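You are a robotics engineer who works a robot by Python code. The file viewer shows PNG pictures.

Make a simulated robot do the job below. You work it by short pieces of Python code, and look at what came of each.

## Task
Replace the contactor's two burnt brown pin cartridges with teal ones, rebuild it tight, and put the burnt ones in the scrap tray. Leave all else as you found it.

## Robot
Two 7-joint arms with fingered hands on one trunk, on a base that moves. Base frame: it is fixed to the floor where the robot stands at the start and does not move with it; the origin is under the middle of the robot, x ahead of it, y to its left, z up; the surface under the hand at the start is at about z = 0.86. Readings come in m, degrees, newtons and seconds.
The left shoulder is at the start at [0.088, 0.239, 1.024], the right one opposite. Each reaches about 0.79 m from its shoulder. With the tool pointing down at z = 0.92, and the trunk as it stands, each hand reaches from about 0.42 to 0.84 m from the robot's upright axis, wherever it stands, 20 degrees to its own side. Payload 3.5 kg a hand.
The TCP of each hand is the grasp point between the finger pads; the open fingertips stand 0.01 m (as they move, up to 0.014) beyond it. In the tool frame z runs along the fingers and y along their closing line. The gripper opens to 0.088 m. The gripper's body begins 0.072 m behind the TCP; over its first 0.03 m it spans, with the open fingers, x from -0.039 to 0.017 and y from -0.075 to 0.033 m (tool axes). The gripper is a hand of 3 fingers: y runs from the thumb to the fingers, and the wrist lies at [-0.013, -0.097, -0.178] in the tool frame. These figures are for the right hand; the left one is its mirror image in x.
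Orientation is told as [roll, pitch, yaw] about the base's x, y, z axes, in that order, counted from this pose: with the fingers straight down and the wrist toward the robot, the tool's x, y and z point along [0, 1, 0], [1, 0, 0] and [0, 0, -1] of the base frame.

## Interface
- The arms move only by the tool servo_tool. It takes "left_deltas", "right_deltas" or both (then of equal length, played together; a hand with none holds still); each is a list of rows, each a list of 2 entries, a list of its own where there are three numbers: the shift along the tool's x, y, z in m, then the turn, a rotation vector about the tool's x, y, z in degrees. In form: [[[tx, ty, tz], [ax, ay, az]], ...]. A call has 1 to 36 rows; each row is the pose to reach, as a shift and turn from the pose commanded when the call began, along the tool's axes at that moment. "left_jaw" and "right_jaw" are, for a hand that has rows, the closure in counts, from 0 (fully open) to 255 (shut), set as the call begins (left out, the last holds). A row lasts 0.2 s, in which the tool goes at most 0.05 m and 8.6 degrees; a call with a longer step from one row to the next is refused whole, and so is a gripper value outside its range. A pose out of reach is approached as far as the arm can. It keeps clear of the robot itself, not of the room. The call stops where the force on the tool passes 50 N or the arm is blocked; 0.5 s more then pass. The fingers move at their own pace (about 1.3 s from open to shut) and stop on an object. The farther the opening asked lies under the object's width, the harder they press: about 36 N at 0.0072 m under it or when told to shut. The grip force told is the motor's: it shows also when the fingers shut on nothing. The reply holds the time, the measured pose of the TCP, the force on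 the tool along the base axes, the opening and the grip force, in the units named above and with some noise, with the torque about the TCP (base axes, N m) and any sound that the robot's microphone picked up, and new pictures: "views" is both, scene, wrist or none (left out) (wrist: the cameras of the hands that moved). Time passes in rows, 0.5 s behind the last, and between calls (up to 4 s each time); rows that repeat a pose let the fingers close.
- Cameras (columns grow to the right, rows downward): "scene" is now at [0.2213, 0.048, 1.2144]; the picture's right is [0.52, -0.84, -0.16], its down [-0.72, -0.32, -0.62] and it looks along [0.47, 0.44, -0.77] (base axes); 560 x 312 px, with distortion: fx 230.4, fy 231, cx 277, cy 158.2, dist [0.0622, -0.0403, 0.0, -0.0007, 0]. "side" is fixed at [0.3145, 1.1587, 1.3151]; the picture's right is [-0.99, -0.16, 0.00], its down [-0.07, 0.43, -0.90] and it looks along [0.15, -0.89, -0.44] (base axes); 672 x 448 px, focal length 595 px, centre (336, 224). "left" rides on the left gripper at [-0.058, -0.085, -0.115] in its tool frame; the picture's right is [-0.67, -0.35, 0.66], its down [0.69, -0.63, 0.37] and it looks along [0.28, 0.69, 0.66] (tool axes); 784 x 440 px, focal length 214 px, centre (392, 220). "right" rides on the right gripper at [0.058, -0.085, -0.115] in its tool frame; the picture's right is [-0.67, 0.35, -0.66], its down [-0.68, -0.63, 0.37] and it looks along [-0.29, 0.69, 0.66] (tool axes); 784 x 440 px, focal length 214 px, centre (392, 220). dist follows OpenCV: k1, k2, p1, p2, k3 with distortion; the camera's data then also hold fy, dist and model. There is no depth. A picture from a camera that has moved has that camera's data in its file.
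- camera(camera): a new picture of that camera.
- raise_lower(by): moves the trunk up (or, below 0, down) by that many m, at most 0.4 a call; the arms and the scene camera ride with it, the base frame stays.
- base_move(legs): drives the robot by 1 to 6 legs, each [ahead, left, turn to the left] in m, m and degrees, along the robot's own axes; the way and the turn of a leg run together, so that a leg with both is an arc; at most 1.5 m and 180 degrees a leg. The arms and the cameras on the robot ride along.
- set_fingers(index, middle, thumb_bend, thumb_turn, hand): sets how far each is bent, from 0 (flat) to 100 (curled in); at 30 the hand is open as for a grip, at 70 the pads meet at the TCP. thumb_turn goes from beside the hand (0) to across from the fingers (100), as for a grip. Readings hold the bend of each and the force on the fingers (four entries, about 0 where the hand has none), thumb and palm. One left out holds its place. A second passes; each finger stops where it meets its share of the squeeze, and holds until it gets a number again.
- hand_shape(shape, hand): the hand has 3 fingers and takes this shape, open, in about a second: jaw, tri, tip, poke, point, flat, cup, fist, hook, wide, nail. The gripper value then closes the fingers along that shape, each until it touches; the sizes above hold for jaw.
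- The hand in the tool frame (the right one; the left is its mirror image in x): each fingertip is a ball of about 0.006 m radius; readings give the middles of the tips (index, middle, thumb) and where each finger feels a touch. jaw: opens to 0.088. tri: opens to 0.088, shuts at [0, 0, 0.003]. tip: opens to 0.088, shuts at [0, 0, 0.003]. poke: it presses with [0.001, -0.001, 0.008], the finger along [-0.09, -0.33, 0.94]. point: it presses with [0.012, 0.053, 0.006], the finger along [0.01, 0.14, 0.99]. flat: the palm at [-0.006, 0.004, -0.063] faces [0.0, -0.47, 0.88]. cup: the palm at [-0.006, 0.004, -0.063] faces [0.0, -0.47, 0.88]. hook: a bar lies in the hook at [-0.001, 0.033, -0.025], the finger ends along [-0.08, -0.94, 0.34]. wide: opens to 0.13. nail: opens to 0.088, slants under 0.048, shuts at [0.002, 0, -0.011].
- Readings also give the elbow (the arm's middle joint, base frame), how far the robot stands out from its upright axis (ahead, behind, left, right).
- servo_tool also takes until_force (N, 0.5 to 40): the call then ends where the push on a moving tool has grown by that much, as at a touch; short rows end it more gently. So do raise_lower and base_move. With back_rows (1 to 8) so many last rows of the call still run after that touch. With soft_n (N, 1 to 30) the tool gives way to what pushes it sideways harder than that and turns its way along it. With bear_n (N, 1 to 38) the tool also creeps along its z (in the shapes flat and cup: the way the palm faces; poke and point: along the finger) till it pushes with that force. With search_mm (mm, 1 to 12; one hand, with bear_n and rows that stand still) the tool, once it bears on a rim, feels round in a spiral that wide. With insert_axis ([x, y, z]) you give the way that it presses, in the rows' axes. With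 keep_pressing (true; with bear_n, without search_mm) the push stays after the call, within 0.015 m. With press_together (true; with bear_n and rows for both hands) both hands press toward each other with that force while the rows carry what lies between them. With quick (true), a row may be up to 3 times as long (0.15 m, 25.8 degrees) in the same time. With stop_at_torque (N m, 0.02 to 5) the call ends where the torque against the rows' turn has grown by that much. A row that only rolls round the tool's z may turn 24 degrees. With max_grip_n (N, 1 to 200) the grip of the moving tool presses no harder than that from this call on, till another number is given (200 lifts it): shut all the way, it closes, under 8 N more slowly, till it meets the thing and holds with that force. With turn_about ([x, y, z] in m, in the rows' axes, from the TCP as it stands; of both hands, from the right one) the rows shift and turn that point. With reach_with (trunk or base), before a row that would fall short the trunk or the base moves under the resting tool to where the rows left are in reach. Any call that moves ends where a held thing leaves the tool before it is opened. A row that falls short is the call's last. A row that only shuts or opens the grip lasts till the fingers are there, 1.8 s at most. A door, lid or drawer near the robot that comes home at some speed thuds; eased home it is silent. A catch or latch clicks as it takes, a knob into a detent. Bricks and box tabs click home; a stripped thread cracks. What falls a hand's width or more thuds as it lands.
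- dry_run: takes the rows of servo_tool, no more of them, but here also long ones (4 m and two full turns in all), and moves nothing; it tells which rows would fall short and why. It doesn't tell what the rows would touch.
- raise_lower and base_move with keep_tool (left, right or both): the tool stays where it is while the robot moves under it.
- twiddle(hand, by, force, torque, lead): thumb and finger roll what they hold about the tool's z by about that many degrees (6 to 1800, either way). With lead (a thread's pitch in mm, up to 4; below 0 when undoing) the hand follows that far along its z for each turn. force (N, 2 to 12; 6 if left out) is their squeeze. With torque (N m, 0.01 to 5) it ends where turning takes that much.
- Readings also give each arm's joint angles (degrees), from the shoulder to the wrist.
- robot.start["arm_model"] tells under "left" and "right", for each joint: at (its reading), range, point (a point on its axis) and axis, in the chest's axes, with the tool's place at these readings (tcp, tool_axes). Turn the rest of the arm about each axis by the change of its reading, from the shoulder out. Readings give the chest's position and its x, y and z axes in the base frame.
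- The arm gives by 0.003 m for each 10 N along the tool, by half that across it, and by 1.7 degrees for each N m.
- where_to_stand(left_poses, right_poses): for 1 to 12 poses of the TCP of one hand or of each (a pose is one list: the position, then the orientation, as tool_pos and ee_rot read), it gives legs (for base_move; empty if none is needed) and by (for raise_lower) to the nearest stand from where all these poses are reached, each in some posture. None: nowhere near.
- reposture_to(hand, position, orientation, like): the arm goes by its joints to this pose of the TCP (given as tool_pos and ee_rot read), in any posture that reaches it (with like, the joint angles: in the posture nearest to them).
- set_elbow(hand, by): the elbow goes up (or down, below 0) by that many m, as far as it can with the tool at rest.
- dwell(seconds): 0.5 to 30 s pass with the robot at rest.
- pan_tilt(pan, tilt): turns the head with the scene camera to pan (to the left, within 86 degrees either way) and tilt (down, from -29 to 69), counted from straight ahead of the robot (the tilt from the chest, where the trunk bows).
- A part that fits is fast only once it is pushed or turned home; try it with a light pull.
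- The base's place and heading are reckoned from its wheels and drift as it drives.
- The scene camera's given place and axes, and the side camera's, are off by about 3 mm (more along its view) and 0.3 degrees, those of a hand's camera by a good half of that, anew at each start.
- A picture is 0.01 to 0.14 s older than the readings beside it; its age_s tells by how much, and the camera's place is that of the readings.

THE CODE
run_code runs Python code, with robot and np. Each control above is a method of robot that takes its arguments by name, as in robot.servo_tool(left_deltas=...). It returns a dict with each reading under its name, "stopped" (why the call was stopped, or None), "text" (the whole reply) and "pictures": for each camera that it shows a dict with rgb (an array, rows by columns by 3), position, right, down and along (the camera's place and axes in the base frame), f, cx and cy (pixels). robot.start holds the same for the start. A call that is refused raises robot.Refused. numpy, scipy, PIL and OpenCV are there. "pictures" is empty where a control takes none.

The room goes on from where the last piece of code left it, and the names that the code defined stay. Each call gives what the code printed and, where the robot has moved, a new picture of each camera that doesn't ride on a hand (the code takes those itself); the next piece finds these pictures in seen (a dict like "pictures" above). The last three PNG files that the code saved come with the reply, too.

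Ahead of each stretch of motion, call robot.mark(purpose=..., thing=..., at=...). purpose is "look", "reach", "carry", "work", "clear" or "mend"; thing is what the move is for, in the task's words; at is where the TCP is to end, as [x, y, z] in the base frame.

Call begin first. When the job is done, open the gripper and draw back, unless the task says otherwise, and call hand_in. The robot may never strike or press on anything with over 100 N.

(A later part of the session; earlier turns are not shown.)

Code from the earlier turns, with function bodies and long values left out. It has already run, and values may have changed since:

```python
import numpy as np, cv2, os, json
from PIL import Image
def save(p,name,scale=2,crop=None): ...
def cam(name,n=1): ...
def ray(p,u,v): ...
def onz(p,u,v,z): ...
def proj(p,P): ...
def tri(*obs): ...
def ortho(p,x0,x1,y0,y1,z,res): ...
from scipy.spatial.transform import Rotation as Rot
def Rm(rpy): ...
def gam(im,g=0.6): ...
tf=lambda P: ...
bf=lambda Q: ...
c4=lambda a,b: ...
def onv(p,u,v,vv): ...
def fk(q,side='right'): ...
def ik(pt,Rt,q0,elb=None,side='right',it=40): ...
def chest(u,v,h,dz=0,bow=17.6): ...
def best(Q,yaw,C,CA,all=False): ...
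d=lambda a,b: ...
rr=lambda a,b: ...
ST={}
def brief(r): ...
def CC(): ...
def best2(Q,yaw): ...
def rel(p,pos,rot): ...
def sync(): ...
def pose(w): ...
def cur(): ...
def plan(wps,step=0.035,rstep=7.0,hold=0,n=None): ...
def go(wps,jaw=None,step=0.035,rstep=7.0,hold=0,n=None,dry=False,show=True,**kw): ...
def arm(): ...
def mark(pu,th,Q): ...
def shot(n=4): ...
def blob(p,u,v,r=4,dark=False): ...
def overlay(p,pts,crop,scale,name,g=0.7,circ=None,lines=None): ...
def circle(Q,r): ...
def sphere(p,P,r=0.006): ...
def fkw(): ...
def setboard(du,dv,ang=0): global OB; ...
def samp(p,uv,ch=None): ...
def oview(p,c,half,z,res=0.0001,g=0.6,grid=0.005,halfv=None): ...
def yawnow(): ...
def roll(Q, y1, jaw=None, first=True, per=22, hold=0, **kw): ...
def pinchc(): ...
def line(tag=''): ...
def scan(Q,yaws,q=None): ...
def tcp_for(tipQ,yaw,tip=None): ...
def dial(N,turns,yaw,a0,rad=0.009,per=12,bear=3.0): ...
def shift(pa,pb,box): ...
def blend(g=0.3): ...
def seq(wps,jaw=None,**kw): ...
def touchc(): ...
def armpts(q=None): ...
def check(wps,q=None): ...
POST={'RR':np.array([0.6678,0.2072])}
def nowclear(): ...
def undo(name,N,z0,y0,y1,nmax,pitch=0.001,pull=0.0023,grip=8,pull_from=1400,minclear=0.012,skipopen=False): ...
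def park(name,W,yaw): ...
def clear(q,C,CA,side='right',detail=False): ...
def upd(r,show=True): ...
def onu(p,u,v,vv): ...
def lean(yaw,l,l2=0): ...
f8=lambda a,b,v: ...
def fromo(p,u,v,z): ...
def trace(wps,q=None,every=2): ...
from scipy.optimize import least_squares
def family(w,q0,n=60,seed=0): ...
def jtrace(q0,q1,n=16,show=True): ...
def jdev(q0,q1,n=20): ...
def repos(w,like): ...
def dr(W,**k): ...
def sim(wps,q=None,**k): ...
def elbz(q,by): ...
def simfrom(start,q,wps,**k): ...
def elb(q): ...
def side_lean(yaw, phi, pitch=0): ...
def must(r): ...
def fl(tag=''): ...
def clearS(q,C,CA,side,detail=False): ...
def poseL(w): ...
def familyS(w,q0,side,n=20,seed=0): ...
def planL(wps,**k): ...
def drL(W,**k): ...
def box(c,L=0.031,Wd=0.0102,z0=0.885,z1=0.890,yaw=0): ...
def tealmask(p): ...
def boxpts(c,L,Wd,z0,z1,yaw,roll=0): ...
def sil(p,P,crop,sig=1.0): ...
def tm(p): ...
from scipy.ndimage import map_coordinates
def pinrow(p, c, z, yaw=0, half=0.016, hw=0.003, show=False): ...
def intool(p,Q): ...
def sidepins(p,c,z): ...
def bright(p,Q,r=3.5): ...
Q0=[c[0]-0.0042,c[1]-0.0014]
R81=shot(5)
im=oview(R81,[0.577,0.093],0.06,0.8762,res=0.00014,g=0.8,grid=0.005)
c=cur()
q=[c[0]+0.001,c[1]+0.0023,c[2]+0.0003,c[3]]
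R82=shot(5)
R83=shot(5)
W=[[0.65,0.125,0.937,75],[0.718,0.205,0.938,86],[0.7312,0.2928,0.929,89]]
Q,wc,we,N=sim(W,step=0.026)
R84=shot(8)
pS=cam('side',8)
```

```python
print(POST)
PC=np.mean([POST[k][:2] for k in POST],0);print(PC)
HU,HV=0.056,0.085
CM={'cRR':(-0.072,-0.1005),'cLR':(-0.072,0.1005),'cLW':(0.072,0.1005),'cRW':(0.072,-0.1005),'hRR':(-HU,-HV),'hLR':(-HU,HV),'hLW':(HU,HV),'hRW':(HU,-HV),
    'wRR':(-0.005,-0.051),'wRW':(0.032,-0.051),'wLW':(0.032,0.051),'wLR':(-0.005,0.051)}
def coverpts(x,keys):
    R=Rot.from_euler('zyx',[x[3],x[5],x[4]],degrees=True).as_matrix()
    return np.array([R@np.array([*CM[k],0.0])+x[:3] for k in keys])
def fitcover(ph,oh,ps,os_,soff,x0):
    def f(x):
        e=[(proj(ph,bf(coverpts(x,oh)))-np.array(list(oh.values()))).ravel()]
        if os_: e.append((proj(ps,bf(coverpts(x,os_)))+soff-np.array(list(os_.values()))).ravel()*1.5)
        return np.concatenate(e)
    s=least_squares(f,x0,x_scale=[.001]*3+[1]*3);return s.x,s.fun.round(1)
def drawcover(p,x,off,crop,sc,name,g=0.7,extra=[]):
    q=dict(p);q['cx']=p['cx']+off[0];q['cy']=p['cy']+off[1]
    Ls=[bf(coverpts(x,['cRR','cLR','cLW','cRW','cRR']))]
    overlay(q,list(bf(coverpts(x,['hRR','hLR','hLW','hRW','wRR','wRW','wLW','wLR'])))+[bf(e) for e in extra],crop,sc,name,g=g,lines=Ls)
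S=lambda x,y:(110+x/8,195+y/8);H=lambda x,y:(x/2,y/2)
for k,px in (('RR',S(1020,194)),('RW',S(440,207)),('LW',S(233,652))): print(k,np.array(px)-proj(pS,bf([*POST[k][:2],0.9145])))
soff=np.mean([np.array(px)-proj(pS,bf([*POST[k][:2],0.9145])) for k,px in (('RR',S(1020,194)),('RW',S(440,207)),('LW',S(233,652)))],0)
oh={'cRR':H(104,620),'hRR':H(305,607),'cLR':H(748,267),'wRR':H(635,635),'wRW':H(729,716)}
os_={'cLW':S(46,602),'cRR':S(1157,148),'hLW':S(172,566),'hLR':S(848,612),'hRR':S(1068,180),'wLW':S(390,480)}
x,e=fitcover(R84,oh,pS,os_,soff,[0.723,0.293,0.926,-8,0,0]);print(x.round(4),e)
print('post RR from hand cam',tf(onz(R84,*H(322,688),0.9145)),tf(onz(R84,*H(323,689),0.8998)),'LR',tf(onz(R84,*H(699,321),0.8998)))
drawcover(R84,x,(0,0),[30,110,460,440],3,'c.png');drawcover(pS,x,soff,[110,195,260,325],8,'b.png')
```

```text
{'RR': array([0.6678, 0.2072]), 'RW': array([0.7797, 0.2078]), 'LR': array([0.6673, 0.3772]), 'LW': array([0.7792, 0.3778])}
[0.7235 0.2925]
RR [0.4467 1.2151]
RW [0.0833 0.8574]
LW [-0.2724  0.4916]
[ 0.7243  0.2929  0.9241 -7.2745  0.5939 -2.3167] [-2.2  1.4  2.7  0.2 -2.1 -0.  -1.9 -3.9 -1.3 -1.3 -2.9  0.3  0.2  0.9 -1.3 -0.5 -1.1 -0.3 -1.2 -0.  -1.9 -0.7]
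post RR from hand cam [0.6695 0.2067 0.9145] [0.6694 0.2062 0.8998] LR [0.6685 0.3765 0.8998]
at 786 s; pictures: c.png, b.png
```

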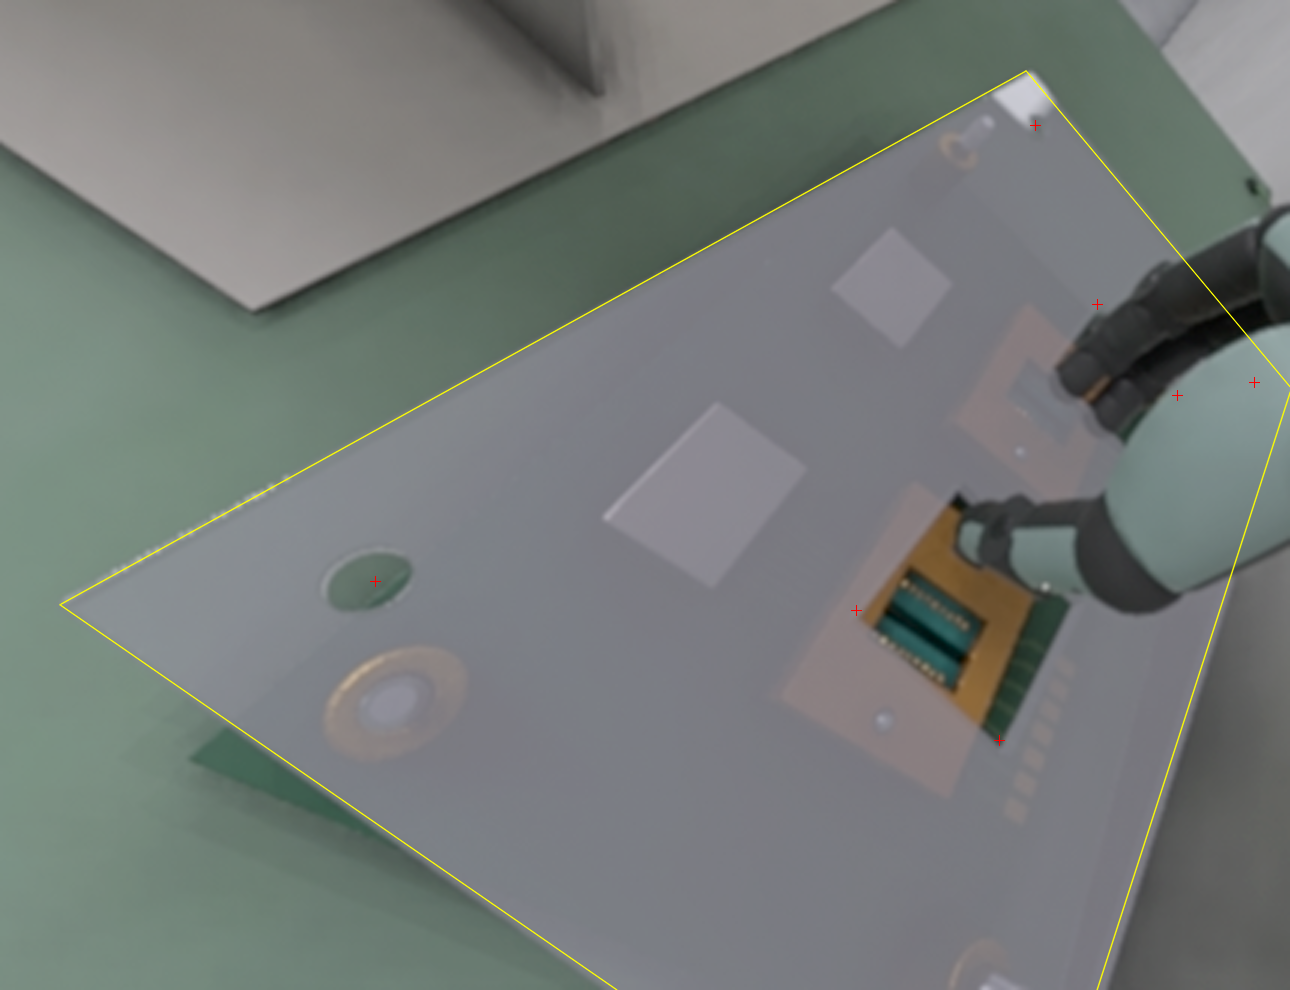

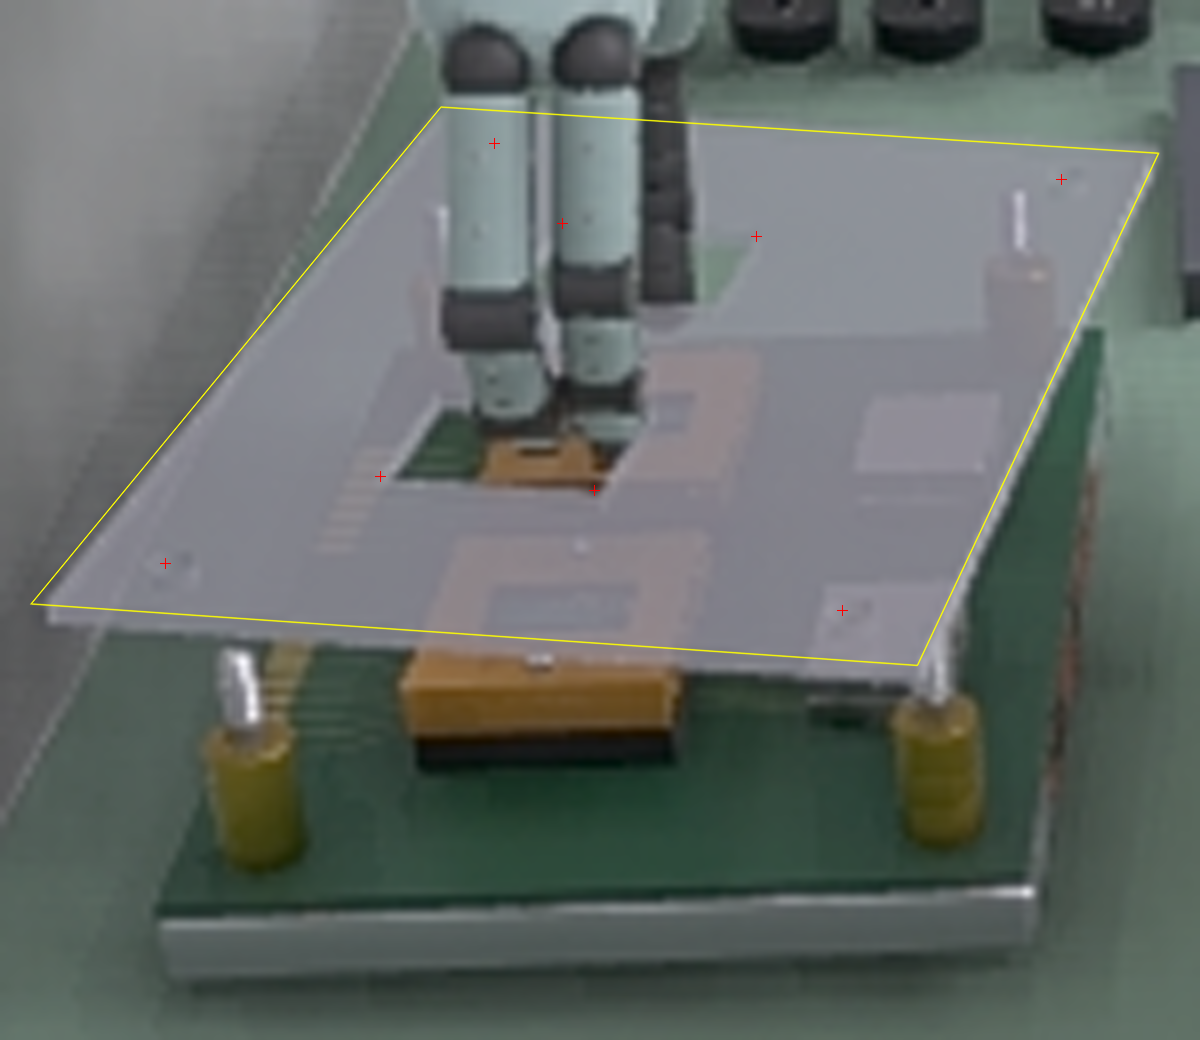

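```python
c=cur();tgt=[c[0]+0.0002,c[1]+0.0001,c[2]-0.0015,c[3]+7.5,-0.5,2.3]
print(sim([tgt])[1:],dr([tgt]))
must(go(tgt,jaw=255,max_grip_n=26,n=4));fl()
R85=shot(8);pS=cam('side',8)
x0=np.array([0.7245,0.2922,0.923,0.2,0,0])
drawcover(R85,x0,(0,0),[30,110,460,440],3,'c.png');drawcover(pS,x0,soff,[110,195,260,325],8,'b.png')
im=np.hstack([oview(R85,[0.669,0.207],0.02,0.9185,res=0.00008,g=0.9),oview(R85,[0.669,0.377],0.02,0.9225,res=0.00008,g=0.9)]);im=np.clip((im.astype(float)-im.mean())*3+128,0,255).astype(np.uint8);Image.fromarray(im).save('a.png')
```

```text
(np.float64(0.03026762021982303), np.float64(2.883140729799917e-07), 2) (2, 'every row is in reach')
t 786.7 uvz [0.7322 0.2925 0.9272] rot 2.6 0.3 96.5 F [-0.7  0.6 -1.6] tq [0.01, 0.03, -0.03] w 0.0283 g 26.2 ff [16.7, 9.8, 0.1, 0.0, 26.4, 0.0]
    {"right joints allow a turn about the tool's z of": [170.0, -20.0]}
    q [101.5, 78.0, -78.7, 56.5, 154.6, -84.3, -26.8] elbow [0.55  0.002 1.085] clear disc 0.03 trunk -0.111
 786.7 [0.7322 0.2925 0.9272] cmd [ 0.7313  0.2933  0.9262 96.3925] F [-0.69  0.57 -1.6 ] w 0.0283 g 26.2 ff [16.7, 9.8, 0.1, 0.0, 26.4, 0.0] [[0.0042, 0.0192, 0.0029], [-0.0078, 0.0187, 0.0037], [-0.0001, -0.0214, 0.003]]
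at 787 s; pictures: scene, side, c.png, b.png, a.png
```

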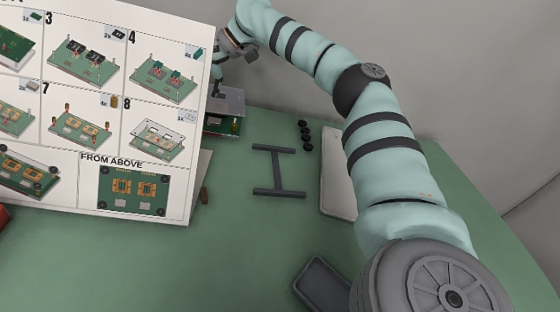

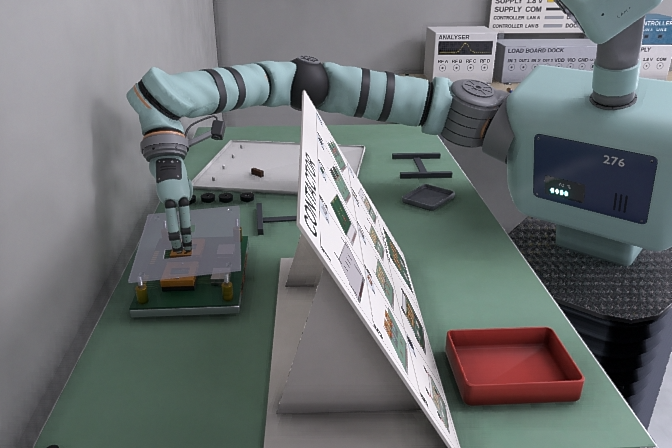

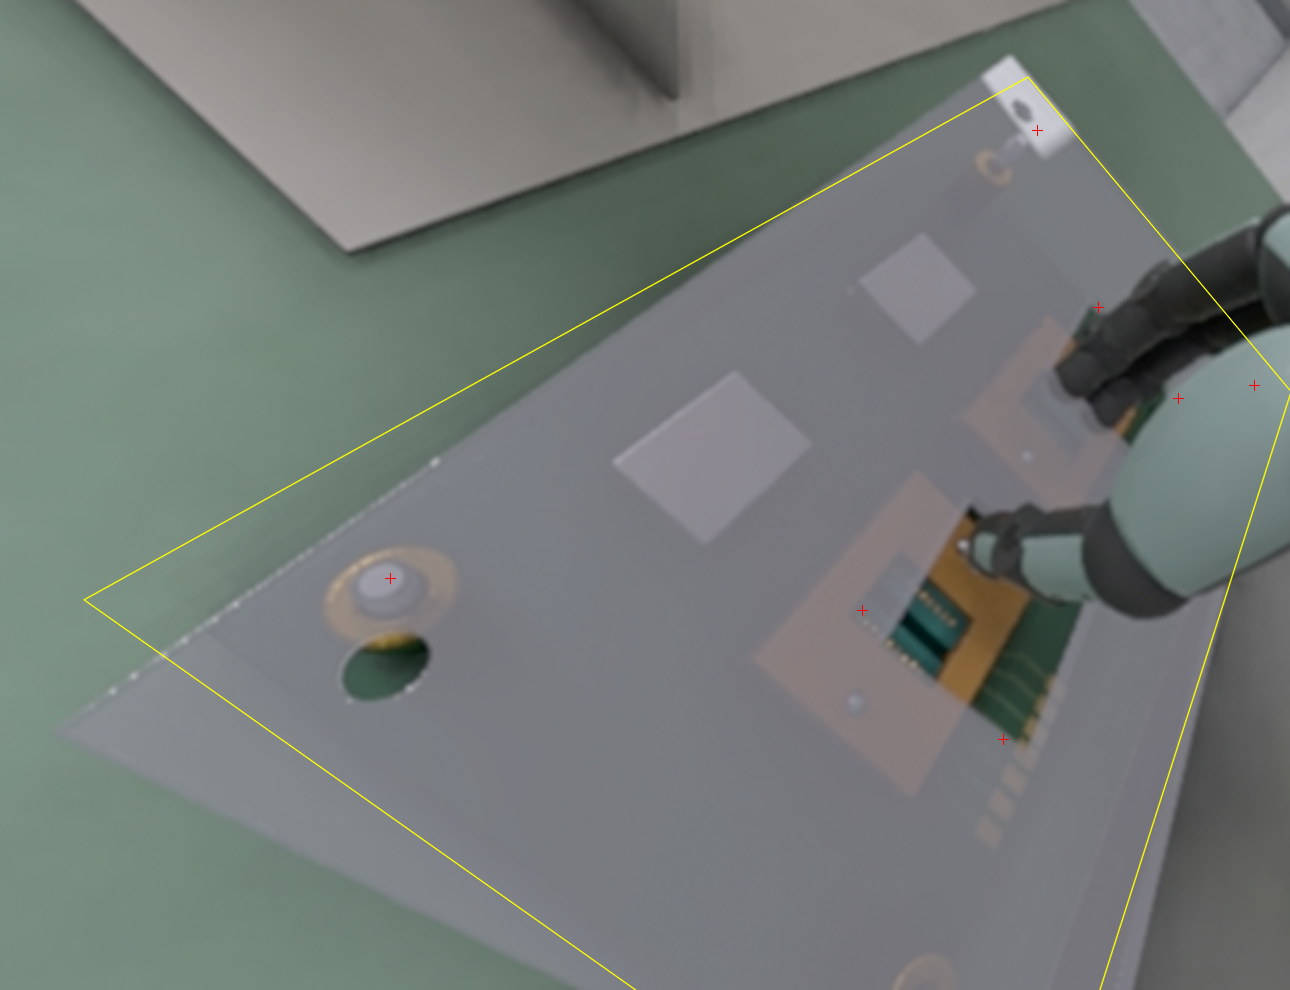

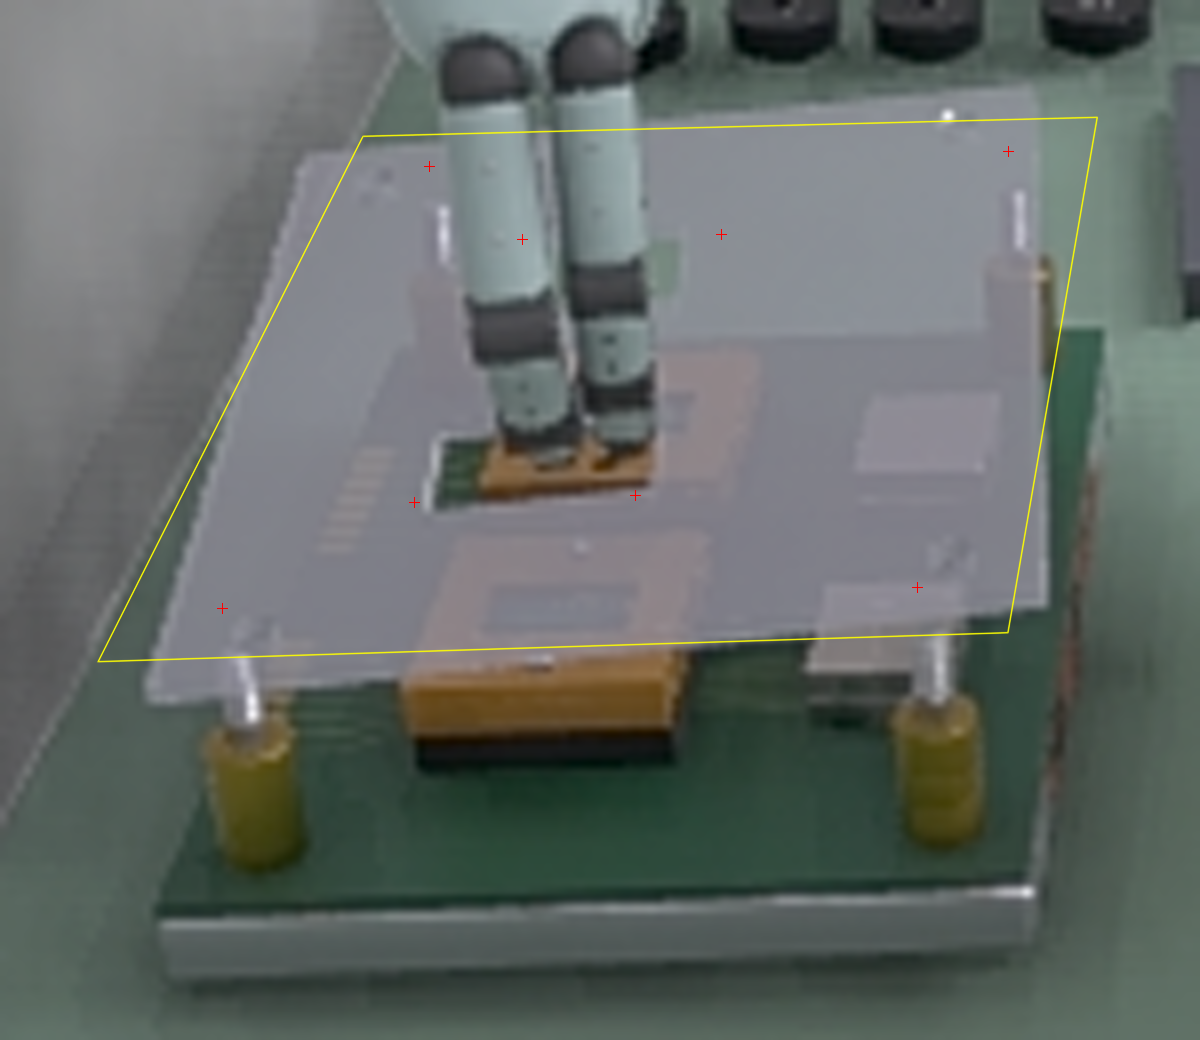

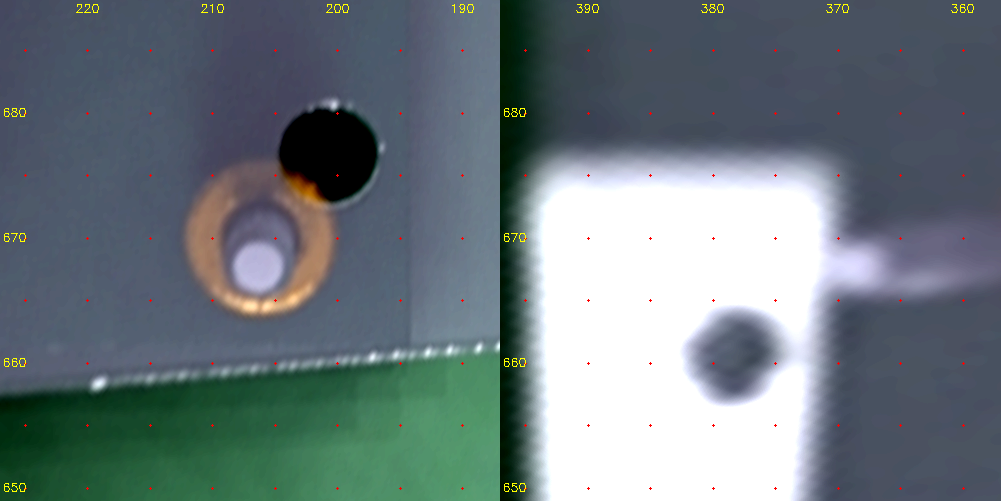

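```python
c=cur()
must(seq([[c[0],c[1],c[2],96.4-5.1*k,-0.5*(1-k),2.3-1.8*k] for k in (0.1,0.35,0.65,0.9,1,1,1,1)],jaw=255,max_grip_n=13));fl();print(ST['right_fingertips'])
def coverview(x0=np.array([0.7245,0.2922,0.9235,0.2,0,0])):
    global pS,RC
    RC=shot(8);pS=cam('side',8)
    drawcover(RC,x0,(0,0),[30,110,460,440],3,'c.png');drawcover(pS,x0,soff,[110,195,260,325],8,'b.png')
    ims=[]
    for cc in ([0.669,0.207],[0.669,0.377]):
        im=oview(RC,cc,0.02,x0[2],res=0.00008,g=0.9);ims.append(np.clip((im.astype(float)-np.median(im))*2.5+128,0,255).astype(np.uint8))
    Image.fromarray(np.hstack(ims)).save('a.png');print('cam',tf(RC['position']))
coverview()
```

```text
788.4 [0.732  0.2929 0.9269] cmd [ 0.7313  0.2933  0.9262 91.3   ] F [-0.28  0.34 -1.3 ] w 0.0327 g 12.9 ff [8.3, 5.1, 0.0, 0.1, 13.3, 0.0] [[0.0056, 0.0181, 0.0031], [-0.0088, 0.0175, 0.0032], [-0.0001, -0.0218, 0.0016]]
[[0.0048, 0.0214, 0.0027], [-0.0084, 0.0214, 0.0028], [-0.0009, -0.0252, 0.0015]]
cam [0.6779 0.2082 1.0422]
at 788 s; pictures: scene, side, c.png, b.png, a.png
```

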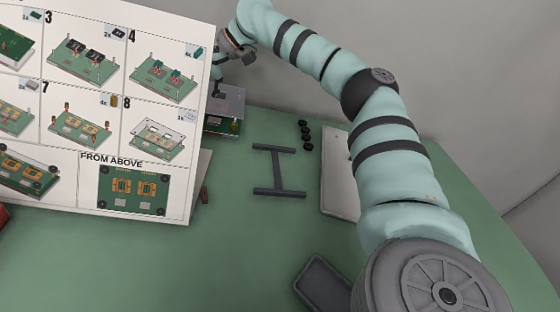

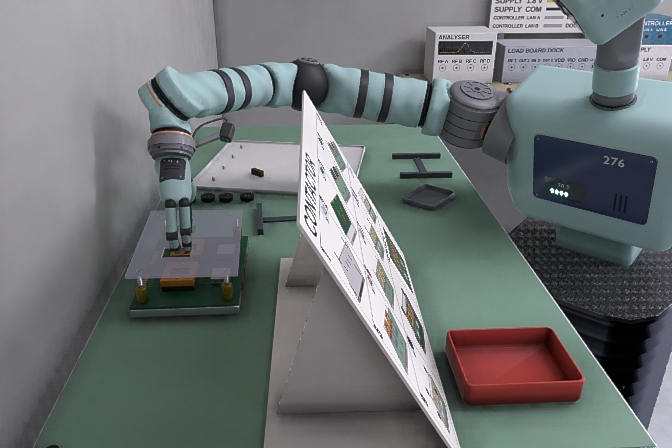

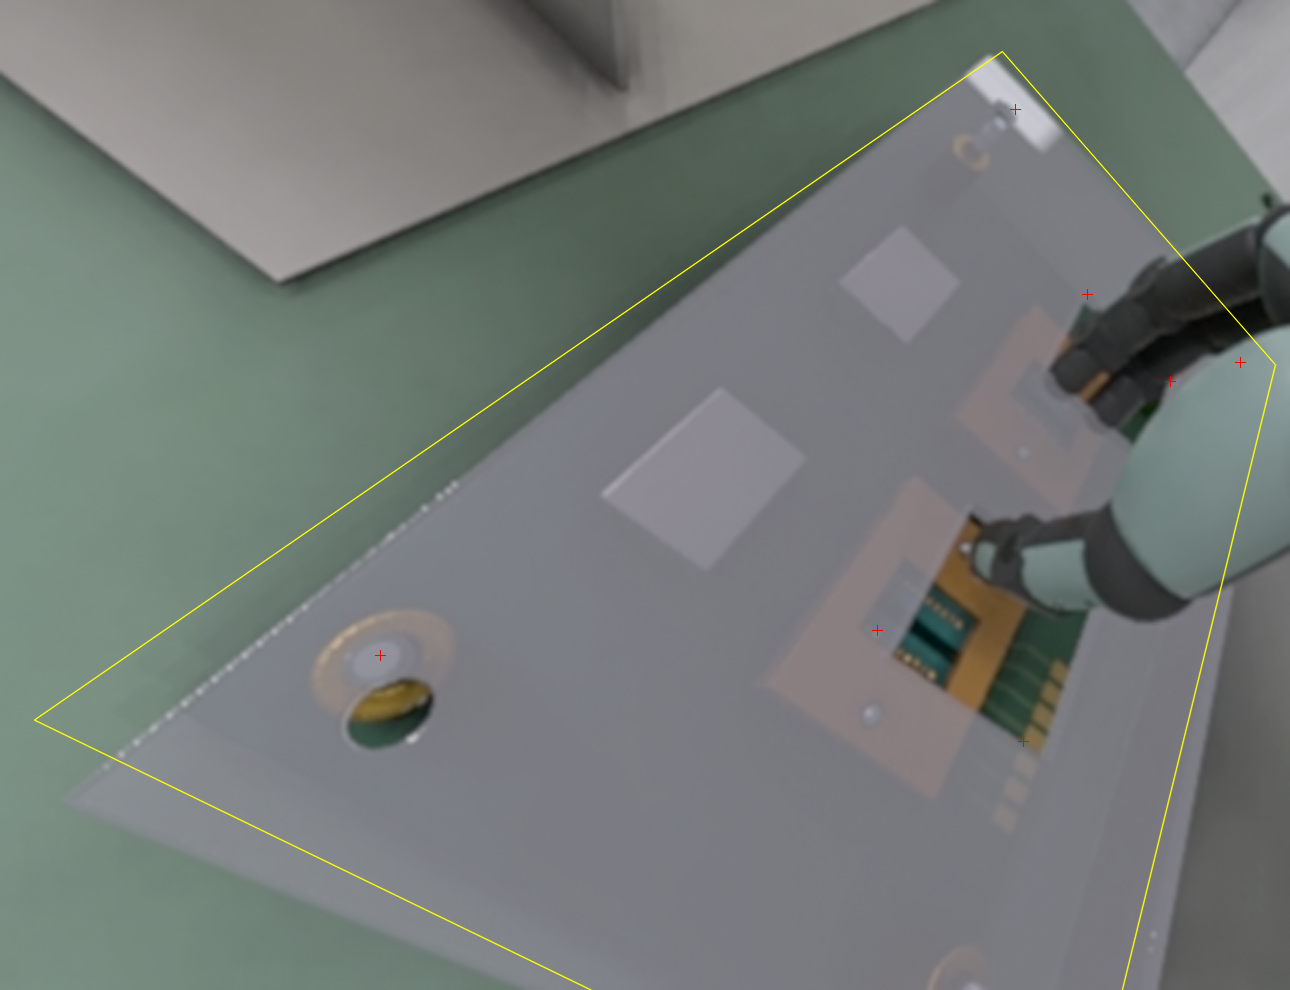

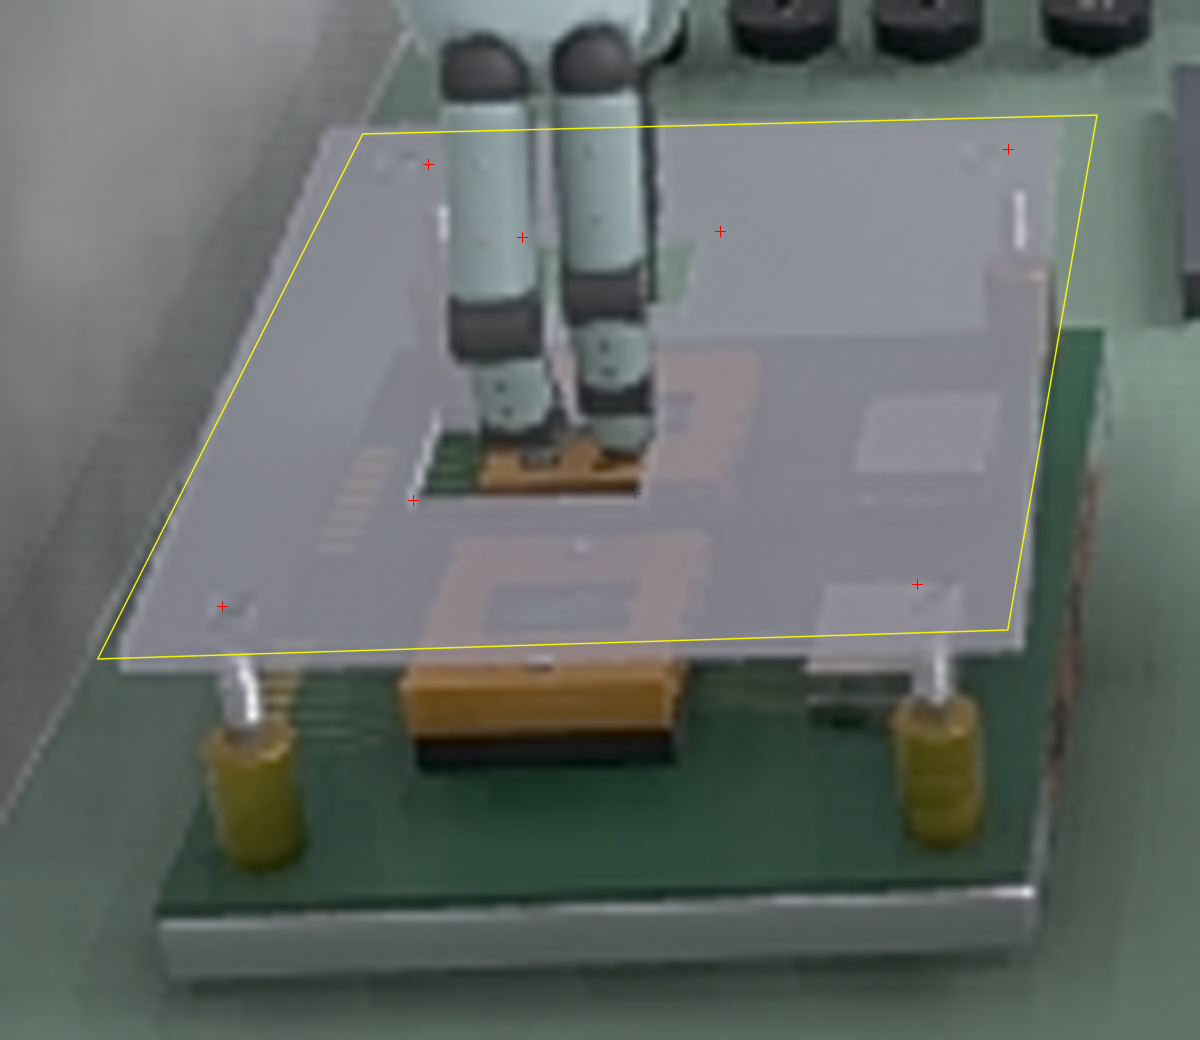

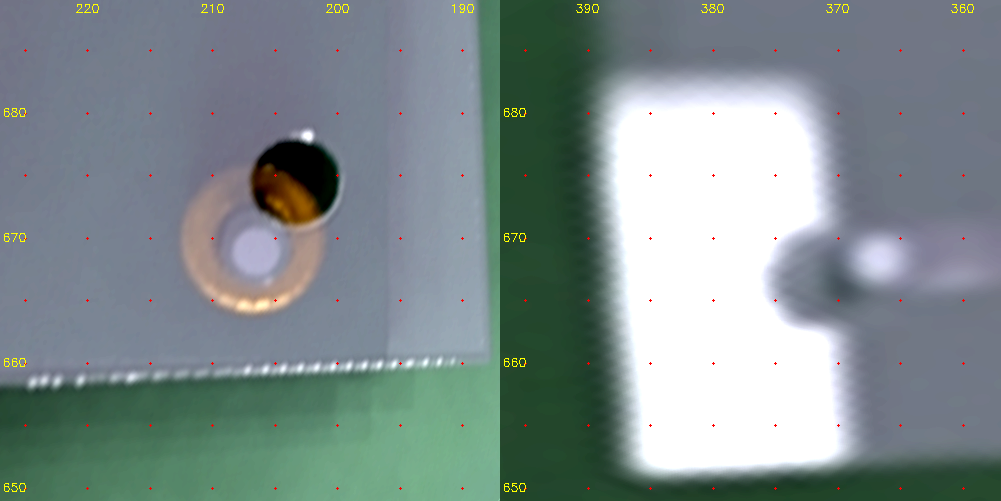

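```python
c=cur()
must(seq([[c[0]-0.0025*k,c[1]+0.0009*k,c[2]-0.002*k,91.3-2.5*k,0,0.5+1.4*k] for k in (0.15,0.5,0.85,1,1,1)],jaw=255,max_grip_n=13));fl()
coverview(np.array([0.7240,0.2922,0.9215,0.2,0,0]))
```

```text
789.7 [0.7292 0.2931 0.9242] cmd [ 0.7288  0.2942  0.9242 88.8007] F [-0.49 -0.18 -1.34] w 0.0329 g 12.9 ff [8.4, 4.5, 0.1, 0.0, 13.0, 0.0] [[0.0057, 0.0182, 0.004], [-0.0095, 0.0184, 0.003], [0.0005, -0.0222, 0.0025]]
cam [0.6752 0.212  1.0431]
at 790 s; pictures: scene, side, c.png, b.png, a.png
```

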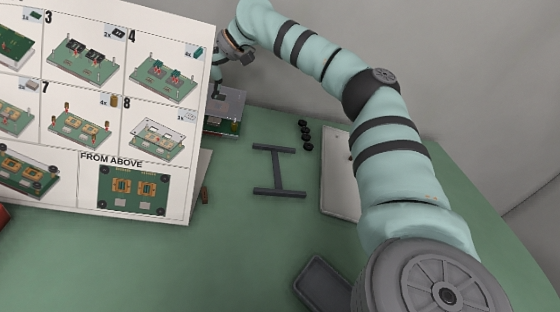

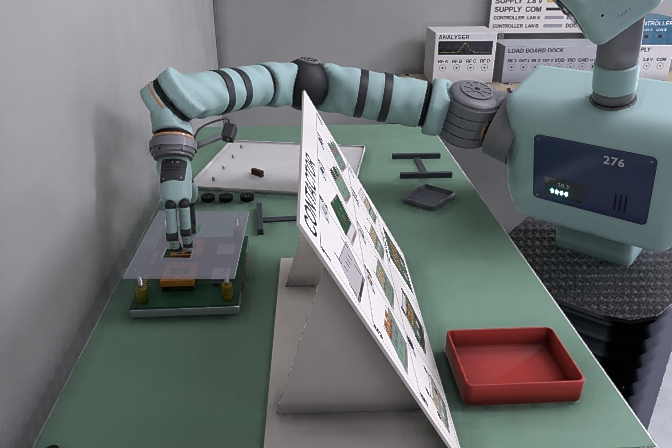

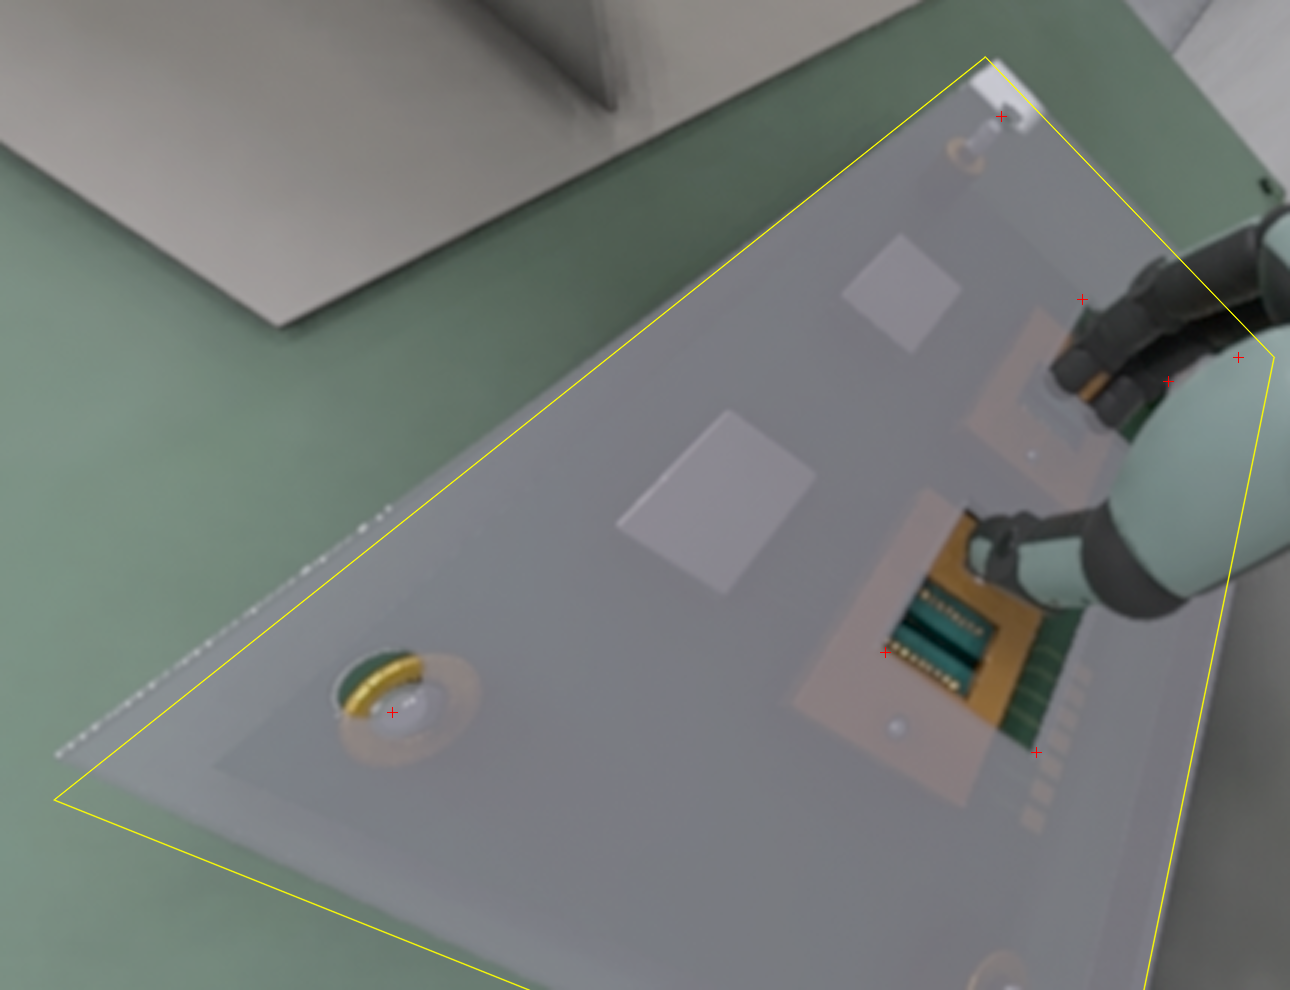

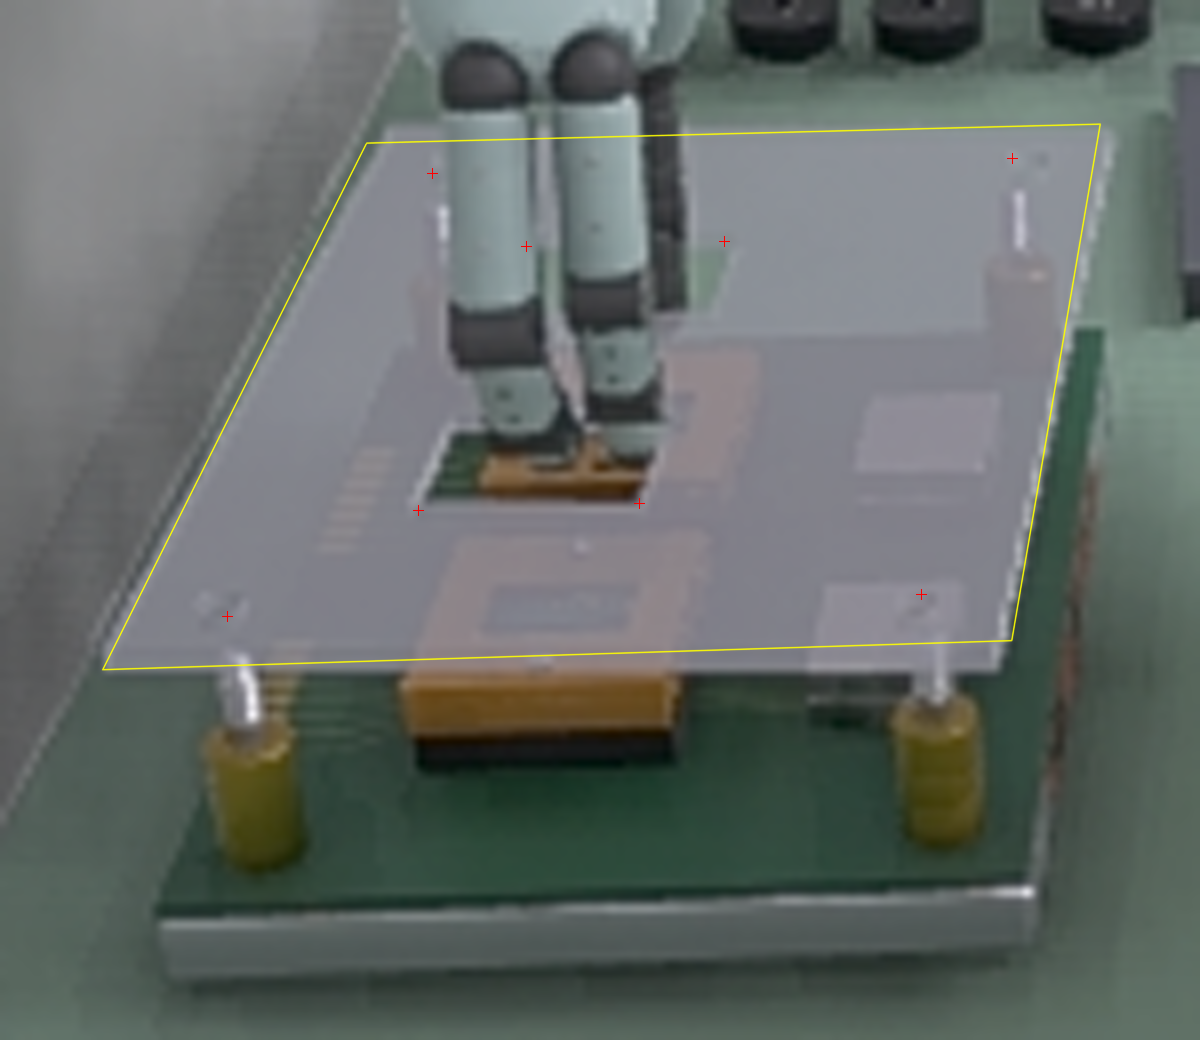

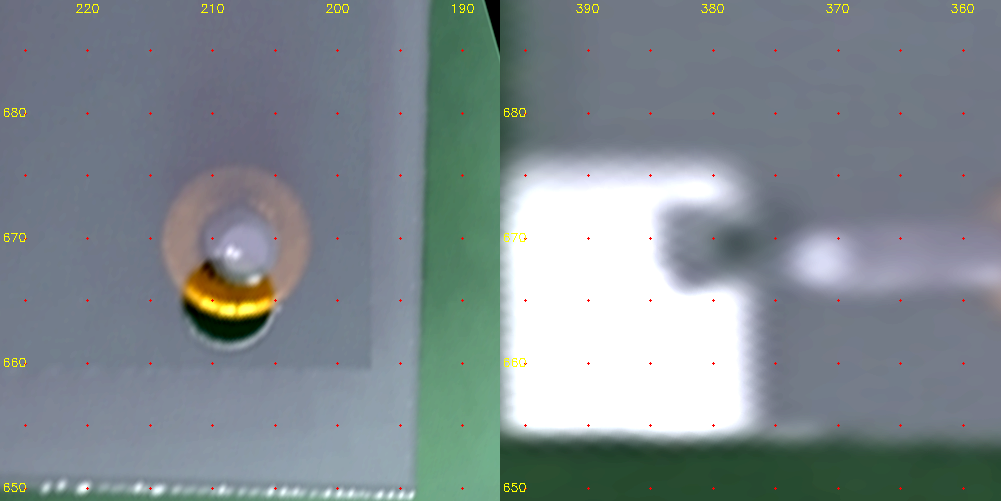

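```python
def coveredge(p,z):
    vs=np.linspace(0.215,0.37,32);us=np.arange(0.635,0.672,0.0002);out=[]
    g=p['rgb'].astype(np.float32);g=(g[...,2]+g[...,0])/2/g[...,1]
    for v in vs:
        x=proj(p,bf(np.stack([us,np.full_like(us,v),np.full_like(us,z)],-1)))-0.5
        m=map_coordinates(g,[x[:,1],x[:,0]],order=1);h=(m[:15].mean()+m[-15:].mean())/2
        i=np.argmax(m>h);out.append(us[i])
    k,b=np.polyfit(vs-0.2925,out,1);return round(-np.degrees(np.arctan(k)),2),round(b,4)
print(coveredge(RC,0.921))
for i in range(4):
    upd(robot.dwell(seconds=0.5),False);p=shot(2);print(ST['t'],coveredge(p,0.921),ST['right_gripper_width'],ST['right_finger forces'],tf(ST['right_tool_pos']))
```

```text
(np.float64(-1.52), np.float64(0.6516))
790.2 (np.float64(-1.54), np.float64(0.6515)) 0.0329 [8.6, 4.5, 0.0, 0.1, 13.0, 0.0] [0.7291 0.2932 0.9242]
790.7 (np.float64(-1.53), np.float64(0.6515)) 0.0329 [8.5, 4.4, 0.0, 0.0, 13.0, 0.0] [0.7291 0.2932 0.9242]
791.2 (np.float64(-1.55), np.float64(0.6515)) 0.0329 [8.5, 4.4, 0.0, 0.0, 13.0, 0.0] [0.7291 0.2932 0.9242]
791.8 (np.float64(-1.57), np.float64(0.6515)) 0.0329 [8.6, 4.5, 0.1, 0.0, 12.9, 0.0] [0.7291 0.2932 0.9243]
at 792 s; pictures: scene, side
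```

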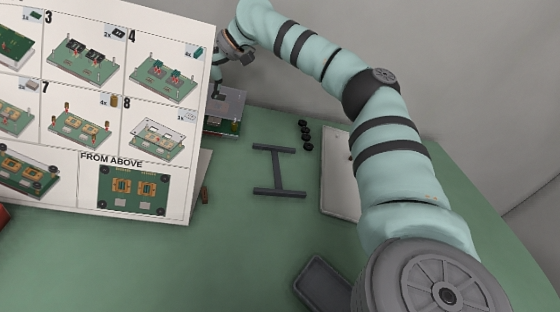

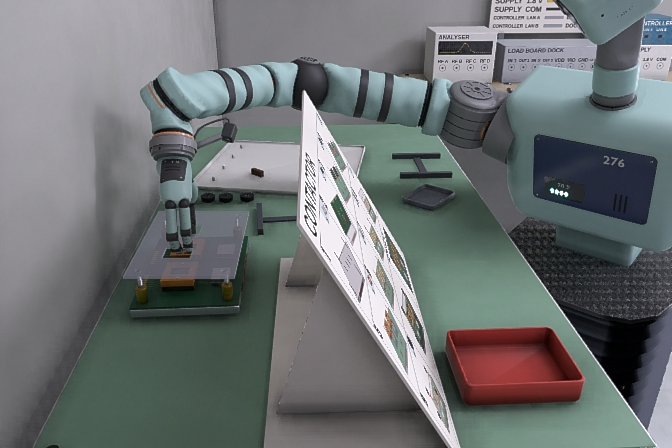

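```python
c=cur()
must(seq([[c[0]+0.001*k,c[1]+0.0005*k,c[2]-0.001*k,88.8+1.8*k,0,1.9+0.4*k] for k in (0.2,0.6,0.9,1,1)],jaw=255,max_grip_n=13));fl()
coverview(np.array([0.7240,0.2922,0.9205,0.2,0,0]));print(coveredge(RC,0.920))
```

```text
793.0 [0.7306 0.295  0.9233] cmd [ 0.7298  0.2947  0.9232 90.5995] F [ 0.52 -0.43 -1.  ] w 0.0329 g 13.1 ff [8.1, 4.6, 0.0, 0.0, 12.7, 0.0] [[0.0053, 0.0182, 0.0029], [-0.0093, 0.0186, 0.0029], [0.0011, -0.0225, 0.0022]]
cam [0.6782 0.2098 1.0406]
(np.float64(-0.09), np.float64(0.6528))
at 793 s; pictures: scene, side, c.png, b.png, a.png
```

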